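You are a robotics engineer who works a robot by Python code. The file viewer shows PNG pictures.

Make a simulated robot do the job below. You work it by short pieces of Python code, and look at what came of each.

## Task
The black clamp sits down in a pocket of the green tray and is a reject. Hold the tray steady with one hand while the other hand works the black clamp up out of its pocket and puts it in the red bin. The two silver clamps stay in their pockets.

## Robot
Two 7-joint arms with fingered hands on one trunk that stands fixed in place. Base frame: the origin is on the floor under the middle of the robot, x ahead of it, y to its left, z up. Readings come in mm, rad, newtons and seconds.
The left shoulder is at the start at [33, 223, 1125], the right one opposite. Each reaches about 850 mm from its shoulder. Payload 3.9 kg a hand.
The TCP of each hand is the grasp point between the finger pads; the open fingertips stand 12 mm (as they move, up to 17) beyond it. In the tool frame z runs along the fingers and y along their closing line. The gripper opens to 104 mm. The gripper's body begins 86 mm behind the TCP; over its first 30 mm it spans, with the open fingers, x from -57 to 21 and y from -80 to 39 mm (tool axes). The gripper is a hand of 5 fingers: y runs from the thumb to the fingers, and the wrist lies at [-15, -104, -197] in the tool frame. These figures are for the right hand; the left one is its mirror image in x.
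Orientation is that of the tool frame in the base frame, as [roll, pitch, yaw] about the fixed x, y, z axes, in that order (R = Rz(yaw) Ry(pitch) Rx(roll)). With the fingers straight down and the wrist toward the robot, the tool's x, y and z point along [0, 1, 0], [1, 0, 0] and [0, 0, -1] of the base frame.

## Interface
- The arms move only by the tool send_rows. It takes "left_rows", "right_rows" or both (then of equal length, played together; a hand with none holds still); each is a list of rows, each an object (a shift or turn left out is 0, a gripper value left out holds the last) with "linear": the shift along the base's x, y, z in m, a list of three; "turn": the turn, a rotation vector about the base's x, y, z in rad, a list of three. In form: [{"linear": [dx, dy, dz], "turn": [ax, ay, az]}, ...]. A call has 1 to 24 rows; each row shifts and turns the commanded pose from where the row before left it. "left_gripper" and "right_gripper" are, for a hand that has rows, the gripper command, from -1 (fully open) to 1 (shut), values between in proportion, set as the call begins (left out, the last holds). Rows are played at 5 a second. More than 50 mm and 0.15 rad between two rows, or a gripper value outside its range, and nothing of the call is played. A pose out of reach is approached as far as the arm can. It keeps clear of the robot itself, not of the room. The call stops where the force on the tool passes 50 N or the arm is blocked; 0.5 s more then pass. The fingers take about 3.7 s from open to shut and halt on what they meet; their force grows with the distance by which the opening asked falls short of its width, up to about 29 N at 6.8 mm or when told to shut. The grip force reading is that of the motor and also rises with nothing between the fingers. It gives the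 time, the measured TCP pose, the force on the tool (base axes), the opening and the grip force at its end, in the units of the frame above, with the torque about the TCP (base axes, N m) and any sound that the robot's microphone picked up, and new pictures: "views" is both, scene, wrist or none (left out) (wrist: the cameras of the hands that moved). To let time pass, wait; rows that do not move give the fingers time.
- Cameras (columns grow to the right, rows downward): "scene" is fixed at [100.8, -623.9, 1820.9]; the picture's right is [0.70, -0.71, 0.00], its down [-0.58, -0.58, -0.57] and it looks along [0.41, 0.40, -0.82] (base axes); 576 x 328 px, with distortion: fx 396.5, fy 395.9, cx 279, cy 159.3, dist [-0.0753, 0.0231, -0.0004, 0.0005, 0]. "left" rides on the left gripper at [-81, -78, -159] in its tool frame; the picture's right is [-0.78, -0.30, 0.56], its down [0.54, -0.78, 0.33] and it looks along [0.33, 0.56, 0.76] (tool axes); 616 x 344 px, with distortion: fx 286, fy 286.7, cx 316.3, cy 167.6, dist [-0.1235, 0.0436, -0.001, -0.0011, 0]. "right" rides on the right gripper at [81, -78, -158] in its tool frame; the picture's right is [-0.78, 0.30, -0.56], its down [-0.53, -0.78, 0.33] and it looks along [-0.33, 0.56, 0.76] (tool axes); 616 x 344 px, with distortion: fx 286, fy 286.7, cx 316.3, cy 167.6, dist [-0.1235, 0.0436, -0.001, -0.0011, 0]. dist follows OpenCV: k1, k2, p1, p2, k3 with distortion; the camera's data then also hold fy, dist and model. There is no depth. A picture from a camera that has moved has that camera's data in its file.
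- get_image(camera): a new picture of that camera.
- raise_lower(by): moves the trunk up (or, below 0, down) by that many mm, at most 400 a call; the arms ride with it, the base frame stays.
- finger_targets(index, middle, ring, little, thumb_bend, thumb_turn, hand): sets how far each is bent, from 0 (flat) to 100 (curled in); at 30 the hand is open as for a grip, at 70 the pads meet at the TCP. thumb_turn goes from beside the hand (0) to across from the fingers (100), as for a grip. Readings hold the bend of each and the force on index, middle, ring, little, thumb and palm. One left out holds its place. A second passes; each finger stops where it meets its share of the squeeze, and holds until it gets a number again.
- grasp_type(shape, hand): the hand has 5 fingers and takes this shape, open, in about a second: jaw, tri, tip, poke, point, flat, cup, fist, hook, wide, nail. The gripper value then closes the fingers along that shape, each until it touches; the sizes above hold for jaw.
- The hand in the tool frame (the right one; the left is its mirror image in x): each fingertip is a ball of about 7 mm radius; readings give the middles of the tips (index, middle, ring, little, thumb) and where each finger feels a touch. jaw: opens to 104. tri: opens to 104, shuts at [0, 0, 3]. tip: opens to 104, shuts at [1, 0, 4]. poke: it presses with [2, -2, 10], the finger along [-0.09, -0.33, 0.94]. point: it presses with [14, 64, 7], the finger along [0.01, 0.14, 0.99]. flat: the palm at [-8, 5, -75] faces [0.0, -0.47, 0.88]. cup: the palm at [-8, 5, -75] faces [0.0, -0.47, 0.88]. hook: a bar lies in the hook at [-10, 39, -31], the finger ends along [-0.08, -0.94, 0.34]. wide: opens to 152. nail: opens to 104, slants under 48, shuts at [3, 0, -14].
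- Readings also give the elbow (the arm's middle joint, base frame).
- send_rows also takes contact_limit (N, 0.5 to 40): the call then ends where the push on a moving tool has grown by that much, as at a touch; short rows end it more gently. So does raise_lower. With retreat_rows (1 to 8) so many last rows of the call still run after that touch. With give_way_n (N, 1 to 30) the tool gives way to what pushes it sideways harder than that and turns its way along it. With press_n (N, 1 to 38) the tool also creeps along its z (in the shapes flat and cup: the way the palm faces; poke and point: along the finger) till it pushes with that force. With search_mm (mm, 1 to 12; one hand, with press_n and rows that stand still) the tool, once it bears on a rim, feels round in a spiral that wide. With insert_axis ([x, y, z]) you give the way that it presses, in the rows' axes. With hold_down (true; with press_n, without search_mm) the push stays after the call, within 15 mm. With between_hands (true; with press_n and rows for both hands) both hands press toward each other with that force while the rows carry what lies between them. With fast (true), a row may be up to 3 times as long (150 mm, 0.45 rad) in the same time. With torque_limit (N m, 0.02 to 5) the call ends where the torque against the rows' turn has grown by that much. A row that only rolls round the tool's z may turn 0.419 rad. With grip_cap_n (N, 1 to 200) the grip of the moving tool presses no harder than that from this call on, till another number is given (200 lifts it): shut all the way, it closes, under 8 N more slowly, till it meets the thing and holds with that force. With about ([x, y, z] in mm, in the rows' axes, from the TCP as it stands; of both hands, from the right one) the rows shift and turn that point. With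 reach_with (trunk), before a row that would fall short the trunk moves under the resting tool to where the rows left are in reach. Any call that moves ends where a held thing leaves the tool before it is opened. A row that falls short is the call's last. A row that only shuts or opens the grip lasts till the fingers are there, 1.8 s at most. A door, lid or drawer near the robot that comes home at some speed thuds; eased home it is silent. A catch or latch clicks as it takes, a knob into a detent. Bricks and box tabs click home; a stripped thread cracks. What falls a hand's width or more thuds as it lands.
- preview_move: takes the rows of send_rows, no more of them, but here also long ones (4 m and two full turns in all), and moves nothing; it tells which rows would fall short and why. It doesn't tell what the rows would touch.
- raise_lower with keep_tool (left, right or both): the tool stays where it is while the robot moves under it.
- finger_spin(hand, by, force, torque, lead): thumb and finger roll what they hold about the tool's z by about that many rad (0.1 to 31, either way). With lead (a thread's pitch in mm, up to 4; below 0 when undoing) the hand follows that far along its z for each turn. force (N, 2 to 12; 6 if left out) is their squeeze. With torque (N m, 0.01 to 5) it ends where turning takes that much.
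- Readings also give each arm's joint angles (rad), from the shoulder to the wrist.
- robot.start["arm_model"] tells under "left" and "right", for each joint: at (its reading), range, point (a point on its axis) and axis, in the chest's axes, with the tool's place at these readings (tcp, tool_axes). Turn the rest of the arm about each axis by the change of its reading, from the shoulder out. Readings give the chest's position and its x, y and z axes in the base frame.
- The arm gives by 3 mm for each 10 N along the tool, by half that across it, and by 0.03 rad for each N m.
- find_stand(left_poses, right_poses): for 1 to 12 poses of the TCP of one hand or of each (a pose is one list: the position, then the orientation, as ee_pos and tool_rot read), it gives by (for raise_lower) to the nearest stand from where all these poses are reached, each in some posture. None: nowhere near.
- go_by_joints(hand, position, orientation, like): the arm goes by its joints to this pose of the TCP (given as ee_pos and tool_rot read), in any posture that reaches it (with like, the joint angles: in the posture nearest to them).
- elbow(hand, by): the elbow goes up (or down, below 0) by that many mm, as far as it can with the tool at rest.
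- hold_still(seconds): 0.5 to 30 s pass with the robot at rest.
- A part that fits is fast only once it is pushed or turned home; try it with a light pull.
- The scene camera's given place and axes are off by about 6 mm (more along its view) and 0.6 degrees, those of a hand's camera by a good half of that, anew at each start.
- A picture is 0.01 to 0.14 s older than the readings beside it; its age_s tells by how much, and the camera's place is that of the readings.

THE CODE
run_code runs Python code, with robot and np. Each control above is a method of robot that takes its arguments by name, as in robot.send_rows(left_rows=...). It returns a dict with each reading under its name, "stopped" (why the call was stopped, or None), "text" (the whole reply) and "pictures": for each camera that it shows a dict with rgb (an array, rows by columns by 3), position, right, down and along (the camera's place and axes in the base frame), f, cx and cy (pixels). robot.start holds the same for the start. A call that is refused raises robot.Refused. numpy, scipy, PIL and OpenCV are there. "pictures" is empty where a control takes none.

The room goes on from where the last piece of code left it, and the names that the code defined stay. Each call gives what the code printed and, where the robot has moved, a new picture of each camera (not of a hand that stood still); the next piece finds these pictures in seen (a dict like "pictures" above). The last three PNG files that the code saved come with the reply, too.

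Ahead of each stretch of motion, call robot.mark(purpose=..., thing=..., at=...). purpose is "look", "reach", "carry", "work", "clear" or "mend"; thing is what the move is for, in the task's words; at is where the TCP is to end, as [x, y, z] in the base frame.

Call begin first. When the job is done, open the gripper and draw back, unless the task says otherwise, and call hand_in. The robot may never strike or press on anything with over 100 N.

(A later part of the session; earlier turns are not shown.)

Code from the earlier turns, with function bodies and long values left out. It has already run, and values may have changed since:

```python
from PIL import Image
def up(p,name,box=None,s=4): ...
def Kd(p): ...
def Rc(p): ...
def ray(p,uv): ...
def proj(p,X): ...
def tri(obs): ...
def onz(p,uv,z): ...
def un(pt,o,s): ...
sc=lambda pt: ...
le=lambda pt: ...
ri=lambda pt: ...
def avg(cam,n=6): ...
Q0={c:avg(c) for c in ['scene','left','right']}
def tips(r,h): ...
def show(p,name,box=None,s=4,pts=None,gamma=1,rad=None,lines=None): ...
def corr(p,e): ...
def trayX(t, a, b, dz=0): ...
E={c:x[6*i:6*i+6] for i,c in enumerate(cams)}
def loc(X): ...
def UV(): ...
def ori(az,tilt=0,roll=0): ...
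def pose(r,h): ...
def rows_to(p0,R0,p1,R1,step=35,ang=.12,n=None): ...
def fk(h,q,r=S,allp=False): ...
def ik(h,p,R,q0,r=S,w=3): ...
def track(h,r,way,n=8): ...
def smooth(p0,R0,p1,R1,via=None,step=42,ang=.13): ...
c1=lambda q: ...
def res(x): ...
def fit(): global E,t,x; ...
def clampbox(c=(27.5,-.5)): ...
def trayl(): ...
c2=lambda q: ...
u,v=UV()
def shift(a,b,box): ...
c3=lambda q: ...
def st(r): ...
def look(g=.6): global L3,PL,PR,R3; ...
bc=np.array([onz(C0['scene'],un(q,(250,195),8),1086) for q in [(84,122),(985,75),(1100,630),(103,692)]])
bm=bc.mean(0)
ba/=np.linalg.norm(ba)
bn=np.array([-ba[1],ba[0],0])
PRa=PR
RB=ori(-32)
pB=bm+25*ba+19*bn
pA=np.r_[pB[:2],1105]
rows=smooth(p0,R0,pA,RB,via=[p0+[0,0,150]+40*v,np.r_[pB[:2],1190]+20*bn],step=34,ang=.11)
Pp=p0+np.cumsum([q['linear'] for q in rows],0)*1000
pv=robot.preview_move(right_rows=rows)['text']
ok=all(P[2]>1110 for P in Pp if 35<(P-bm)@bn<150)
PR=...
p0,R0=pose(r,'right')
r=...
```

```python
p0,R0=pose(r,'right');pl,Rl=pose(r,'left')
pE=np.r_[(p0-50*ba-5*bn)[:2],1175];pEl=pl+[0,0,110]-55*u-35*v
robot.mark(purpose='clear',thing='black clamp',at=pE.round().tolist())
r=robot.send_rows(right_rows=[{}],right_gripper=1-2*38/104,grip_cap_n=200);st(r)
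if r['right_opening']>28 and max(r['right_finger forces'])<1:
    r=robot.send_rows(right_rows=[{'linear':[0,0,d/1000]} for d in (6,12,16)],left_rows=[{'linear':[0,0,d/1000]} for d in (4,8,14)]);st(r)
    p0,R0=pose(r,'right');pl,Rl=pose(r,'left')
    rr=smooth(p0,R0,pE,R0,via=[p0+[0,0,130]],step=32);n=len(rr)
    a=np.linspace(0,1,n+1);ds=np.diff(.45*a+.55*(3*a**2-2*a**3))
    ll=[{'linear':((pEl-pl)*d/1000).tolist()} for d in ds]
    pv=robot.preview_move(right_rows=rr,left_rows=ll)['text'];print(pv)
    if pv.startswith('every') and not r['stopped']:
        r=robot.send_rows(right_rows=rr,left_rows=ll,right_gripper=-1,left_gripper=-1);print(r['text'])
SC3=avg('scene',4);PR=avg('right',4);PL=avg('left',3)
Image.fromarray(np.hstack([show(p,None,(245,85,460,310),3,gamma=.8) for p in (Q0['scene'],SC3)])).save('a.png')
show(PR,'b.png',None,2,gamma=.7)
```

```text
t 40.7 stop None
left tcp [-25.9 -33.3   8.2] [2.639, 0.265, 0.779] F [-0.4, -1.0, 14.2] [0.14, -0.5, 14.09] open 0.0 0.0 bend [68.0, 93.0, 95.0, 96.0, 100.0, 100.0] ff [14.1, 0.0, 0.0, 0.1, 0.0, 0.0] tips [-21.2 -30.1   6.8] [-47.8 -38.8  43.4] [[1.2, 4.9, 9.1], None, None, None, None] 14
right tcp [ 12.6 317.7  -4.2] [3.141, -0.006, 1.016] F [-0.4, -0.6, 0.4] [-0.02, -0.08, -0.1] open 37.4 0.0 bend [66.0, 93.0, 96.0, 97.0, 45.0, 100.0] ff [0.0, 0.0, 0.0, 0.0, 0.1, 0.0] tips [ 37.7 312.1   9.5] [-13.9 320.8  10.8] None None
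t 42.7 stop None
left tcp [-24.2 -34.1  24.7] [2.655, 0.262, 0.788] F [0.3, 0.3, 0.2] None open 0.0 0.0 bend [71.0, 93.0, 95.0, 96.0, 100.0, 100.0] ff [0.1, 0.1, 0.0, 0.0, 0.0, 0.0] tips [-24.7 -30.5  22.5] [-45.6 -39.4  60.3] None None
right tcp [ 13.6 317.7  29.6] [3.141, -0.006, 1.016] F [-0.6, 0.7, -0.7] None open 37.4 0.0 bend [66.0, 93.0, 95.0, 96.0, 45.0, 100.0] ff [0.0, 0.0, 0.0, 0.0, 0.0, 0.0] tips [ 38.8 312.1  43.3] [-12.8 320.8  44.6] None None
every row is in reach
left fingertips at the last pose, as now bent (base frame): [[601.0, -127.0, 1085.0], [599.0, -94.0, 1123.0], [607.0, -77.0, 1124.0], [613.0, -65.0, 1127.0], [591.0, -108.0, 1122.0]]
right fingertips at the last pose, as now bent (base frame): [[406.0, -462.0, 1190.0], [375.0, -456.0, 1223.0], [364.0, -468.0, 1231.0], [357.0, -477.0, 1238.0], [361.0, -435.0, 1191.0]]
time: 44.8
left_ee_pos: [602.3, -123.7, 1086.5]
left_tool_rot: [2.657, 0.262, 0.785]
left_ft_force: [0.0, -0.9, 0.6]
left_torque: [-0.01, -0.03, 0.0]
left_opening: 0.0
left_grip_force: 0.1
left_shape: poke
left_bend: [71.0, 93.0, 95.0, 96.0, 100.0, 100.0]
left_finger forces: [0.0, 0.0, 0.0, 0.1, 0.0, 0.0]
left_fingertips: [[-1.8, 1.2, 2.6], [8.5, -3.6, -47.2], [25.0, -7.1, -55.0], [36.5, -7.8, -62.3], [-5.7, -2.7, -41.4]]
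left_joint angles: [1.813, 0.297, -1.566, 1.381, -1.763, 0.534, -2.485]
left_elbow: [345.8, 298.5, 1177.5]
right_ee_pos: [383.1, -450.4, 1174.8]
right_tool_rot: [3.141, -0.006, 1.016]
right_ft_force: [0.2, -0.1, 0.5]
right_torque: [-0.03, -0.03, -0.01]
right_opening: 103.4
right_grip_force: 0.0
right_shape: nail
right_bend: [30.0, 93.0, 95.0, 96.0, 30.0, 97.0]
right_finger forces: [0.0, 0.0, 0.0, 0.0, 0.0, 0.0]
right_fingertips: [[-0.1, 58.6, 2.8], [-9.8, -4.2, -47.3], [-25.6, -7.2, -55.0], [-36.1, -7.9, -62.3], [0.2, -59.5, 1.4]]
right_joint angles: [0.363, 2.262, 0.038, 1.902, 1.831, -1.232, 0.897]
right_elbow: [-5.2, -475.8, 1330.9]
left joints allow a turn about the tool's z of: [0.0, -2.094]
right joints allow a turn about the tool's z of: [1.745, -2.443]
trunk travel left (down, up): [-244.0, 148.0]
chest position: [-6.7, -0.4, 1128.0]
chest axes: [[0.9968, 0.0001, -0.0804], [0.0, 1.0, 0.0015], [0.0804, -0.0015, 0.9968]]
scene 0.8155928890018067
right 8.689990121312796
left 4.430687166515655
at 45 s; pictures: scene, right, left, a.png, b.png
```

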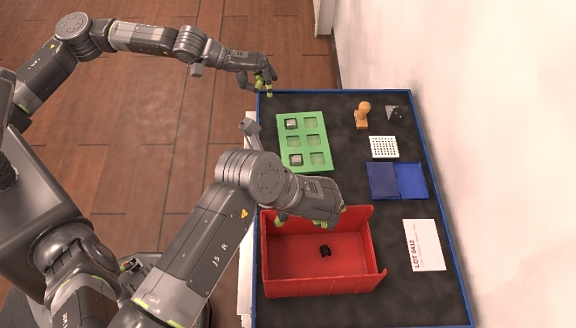

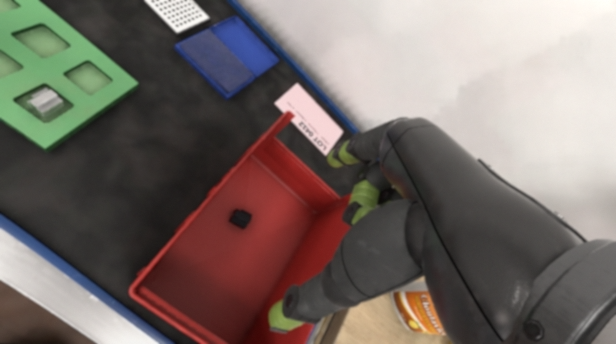

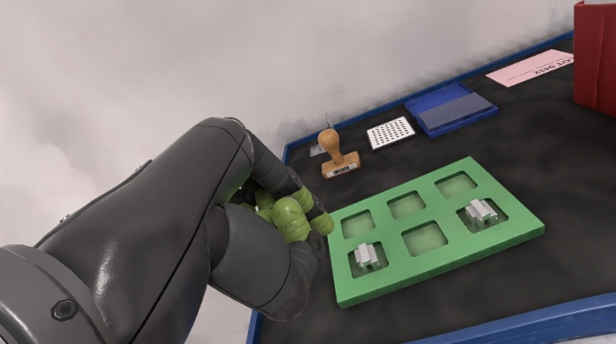

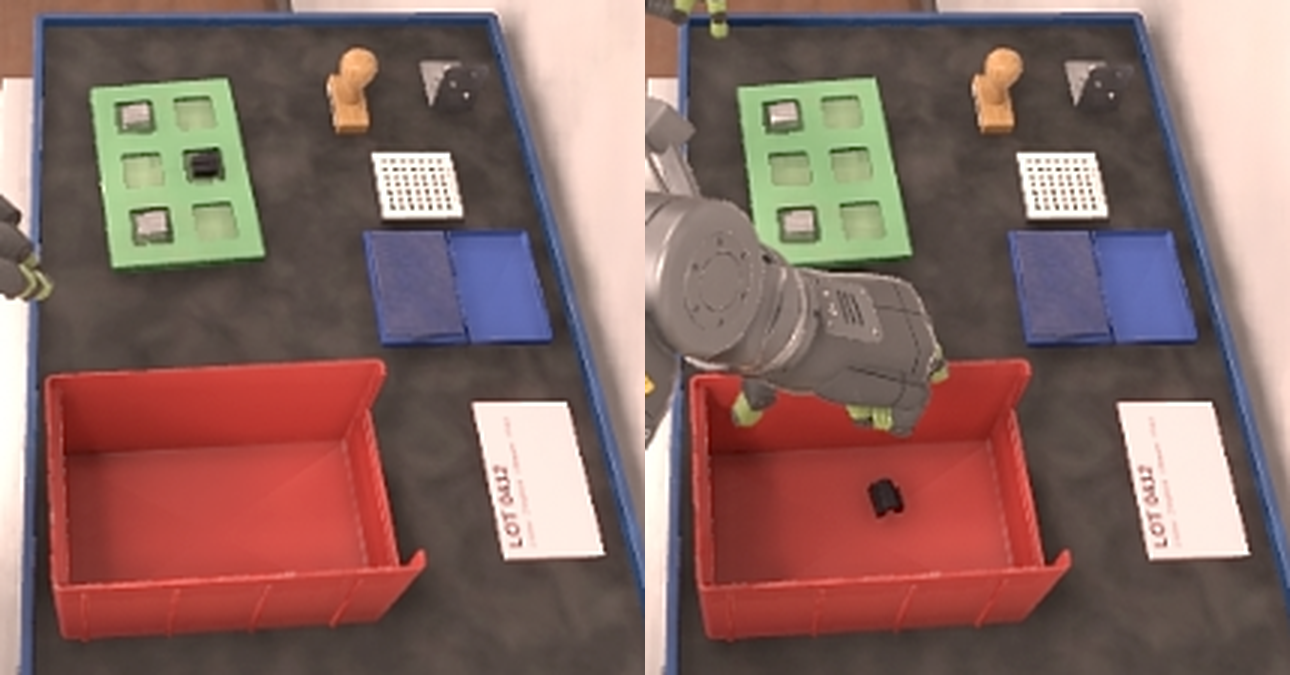

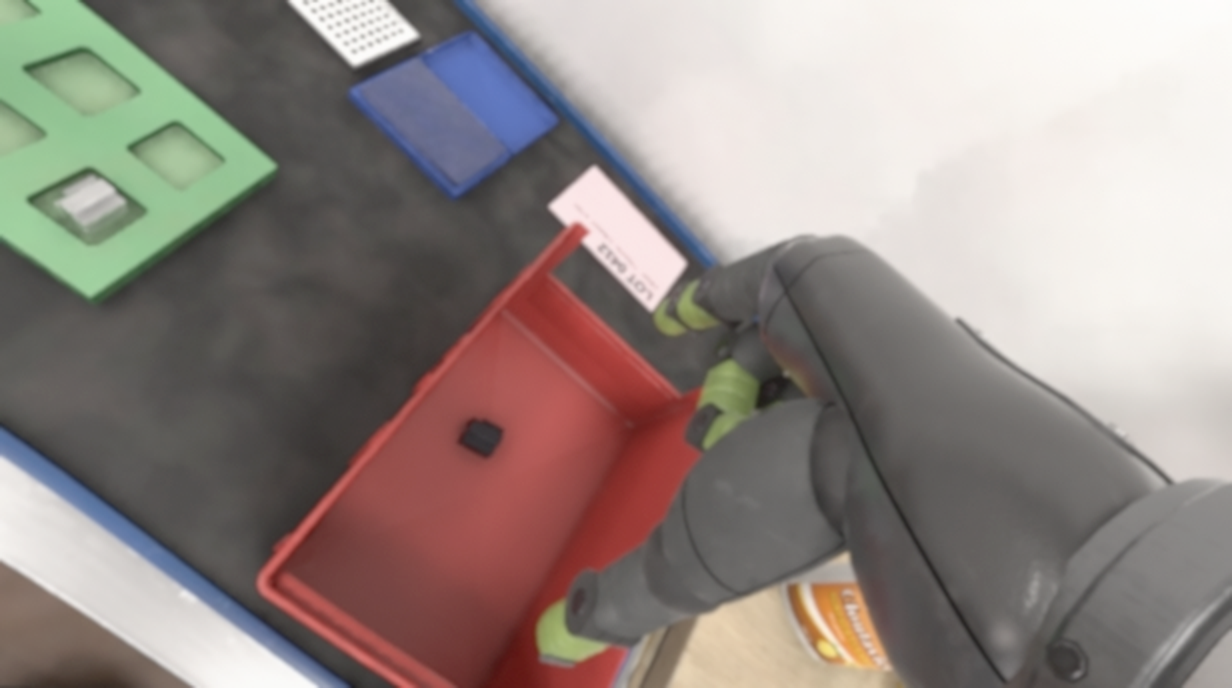

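```python
robot.mark(purpose='clear',thing='green tray',at=r['left_ee_pos'])
r=robot.grasp_type(shape='jaw',hand='left');st(r)
```

```text
t 45.7 stop None
left tcp [-84.8 -69.  116.5] [2.657, 0.262, 0.789] F [0.8, -0.8, 0.2] None open 94.6 0.1 bend [33.0, 36.0, 36.0, 42.0, 34.0, 98.0] ff [0.1, 0.0, 0.1, 0.0, 0.1, 0.0] tips [-35.8 -65.5 138.9] [-133.2  -64.5   88.7] None None
right tcp [-38.5 321.6 204.7] [3.141, -0.006, 1.016] F [-0.1, -0.7, -0.1] None open 103.4 0.1 bend [30.0, 93.0, 95.0, 96.0, 30.0, 97.0] ff [0.1, 0.1, 0.0, 0.1, 0.1, 0.0] tips [ 19.4 312.7 201.9] [-97.3 330.5 203.3] None None
at 46 s; pictures: scene, left
```

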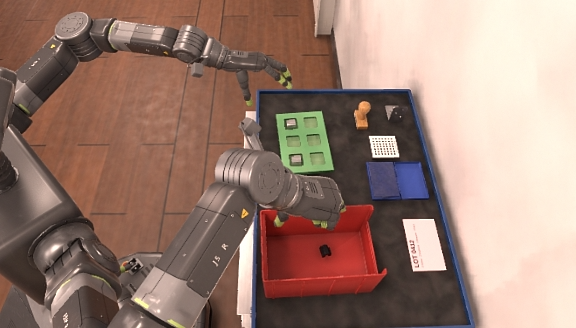

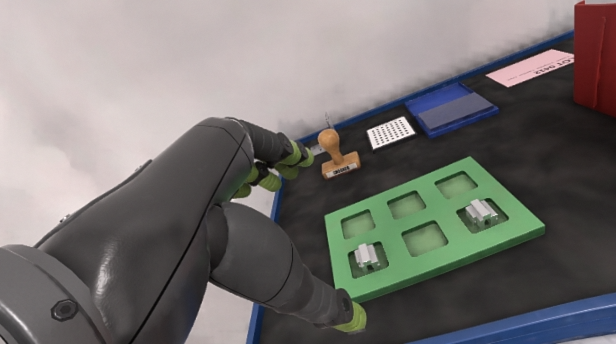

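Request:
hand_in()

```text
Handed in.
```

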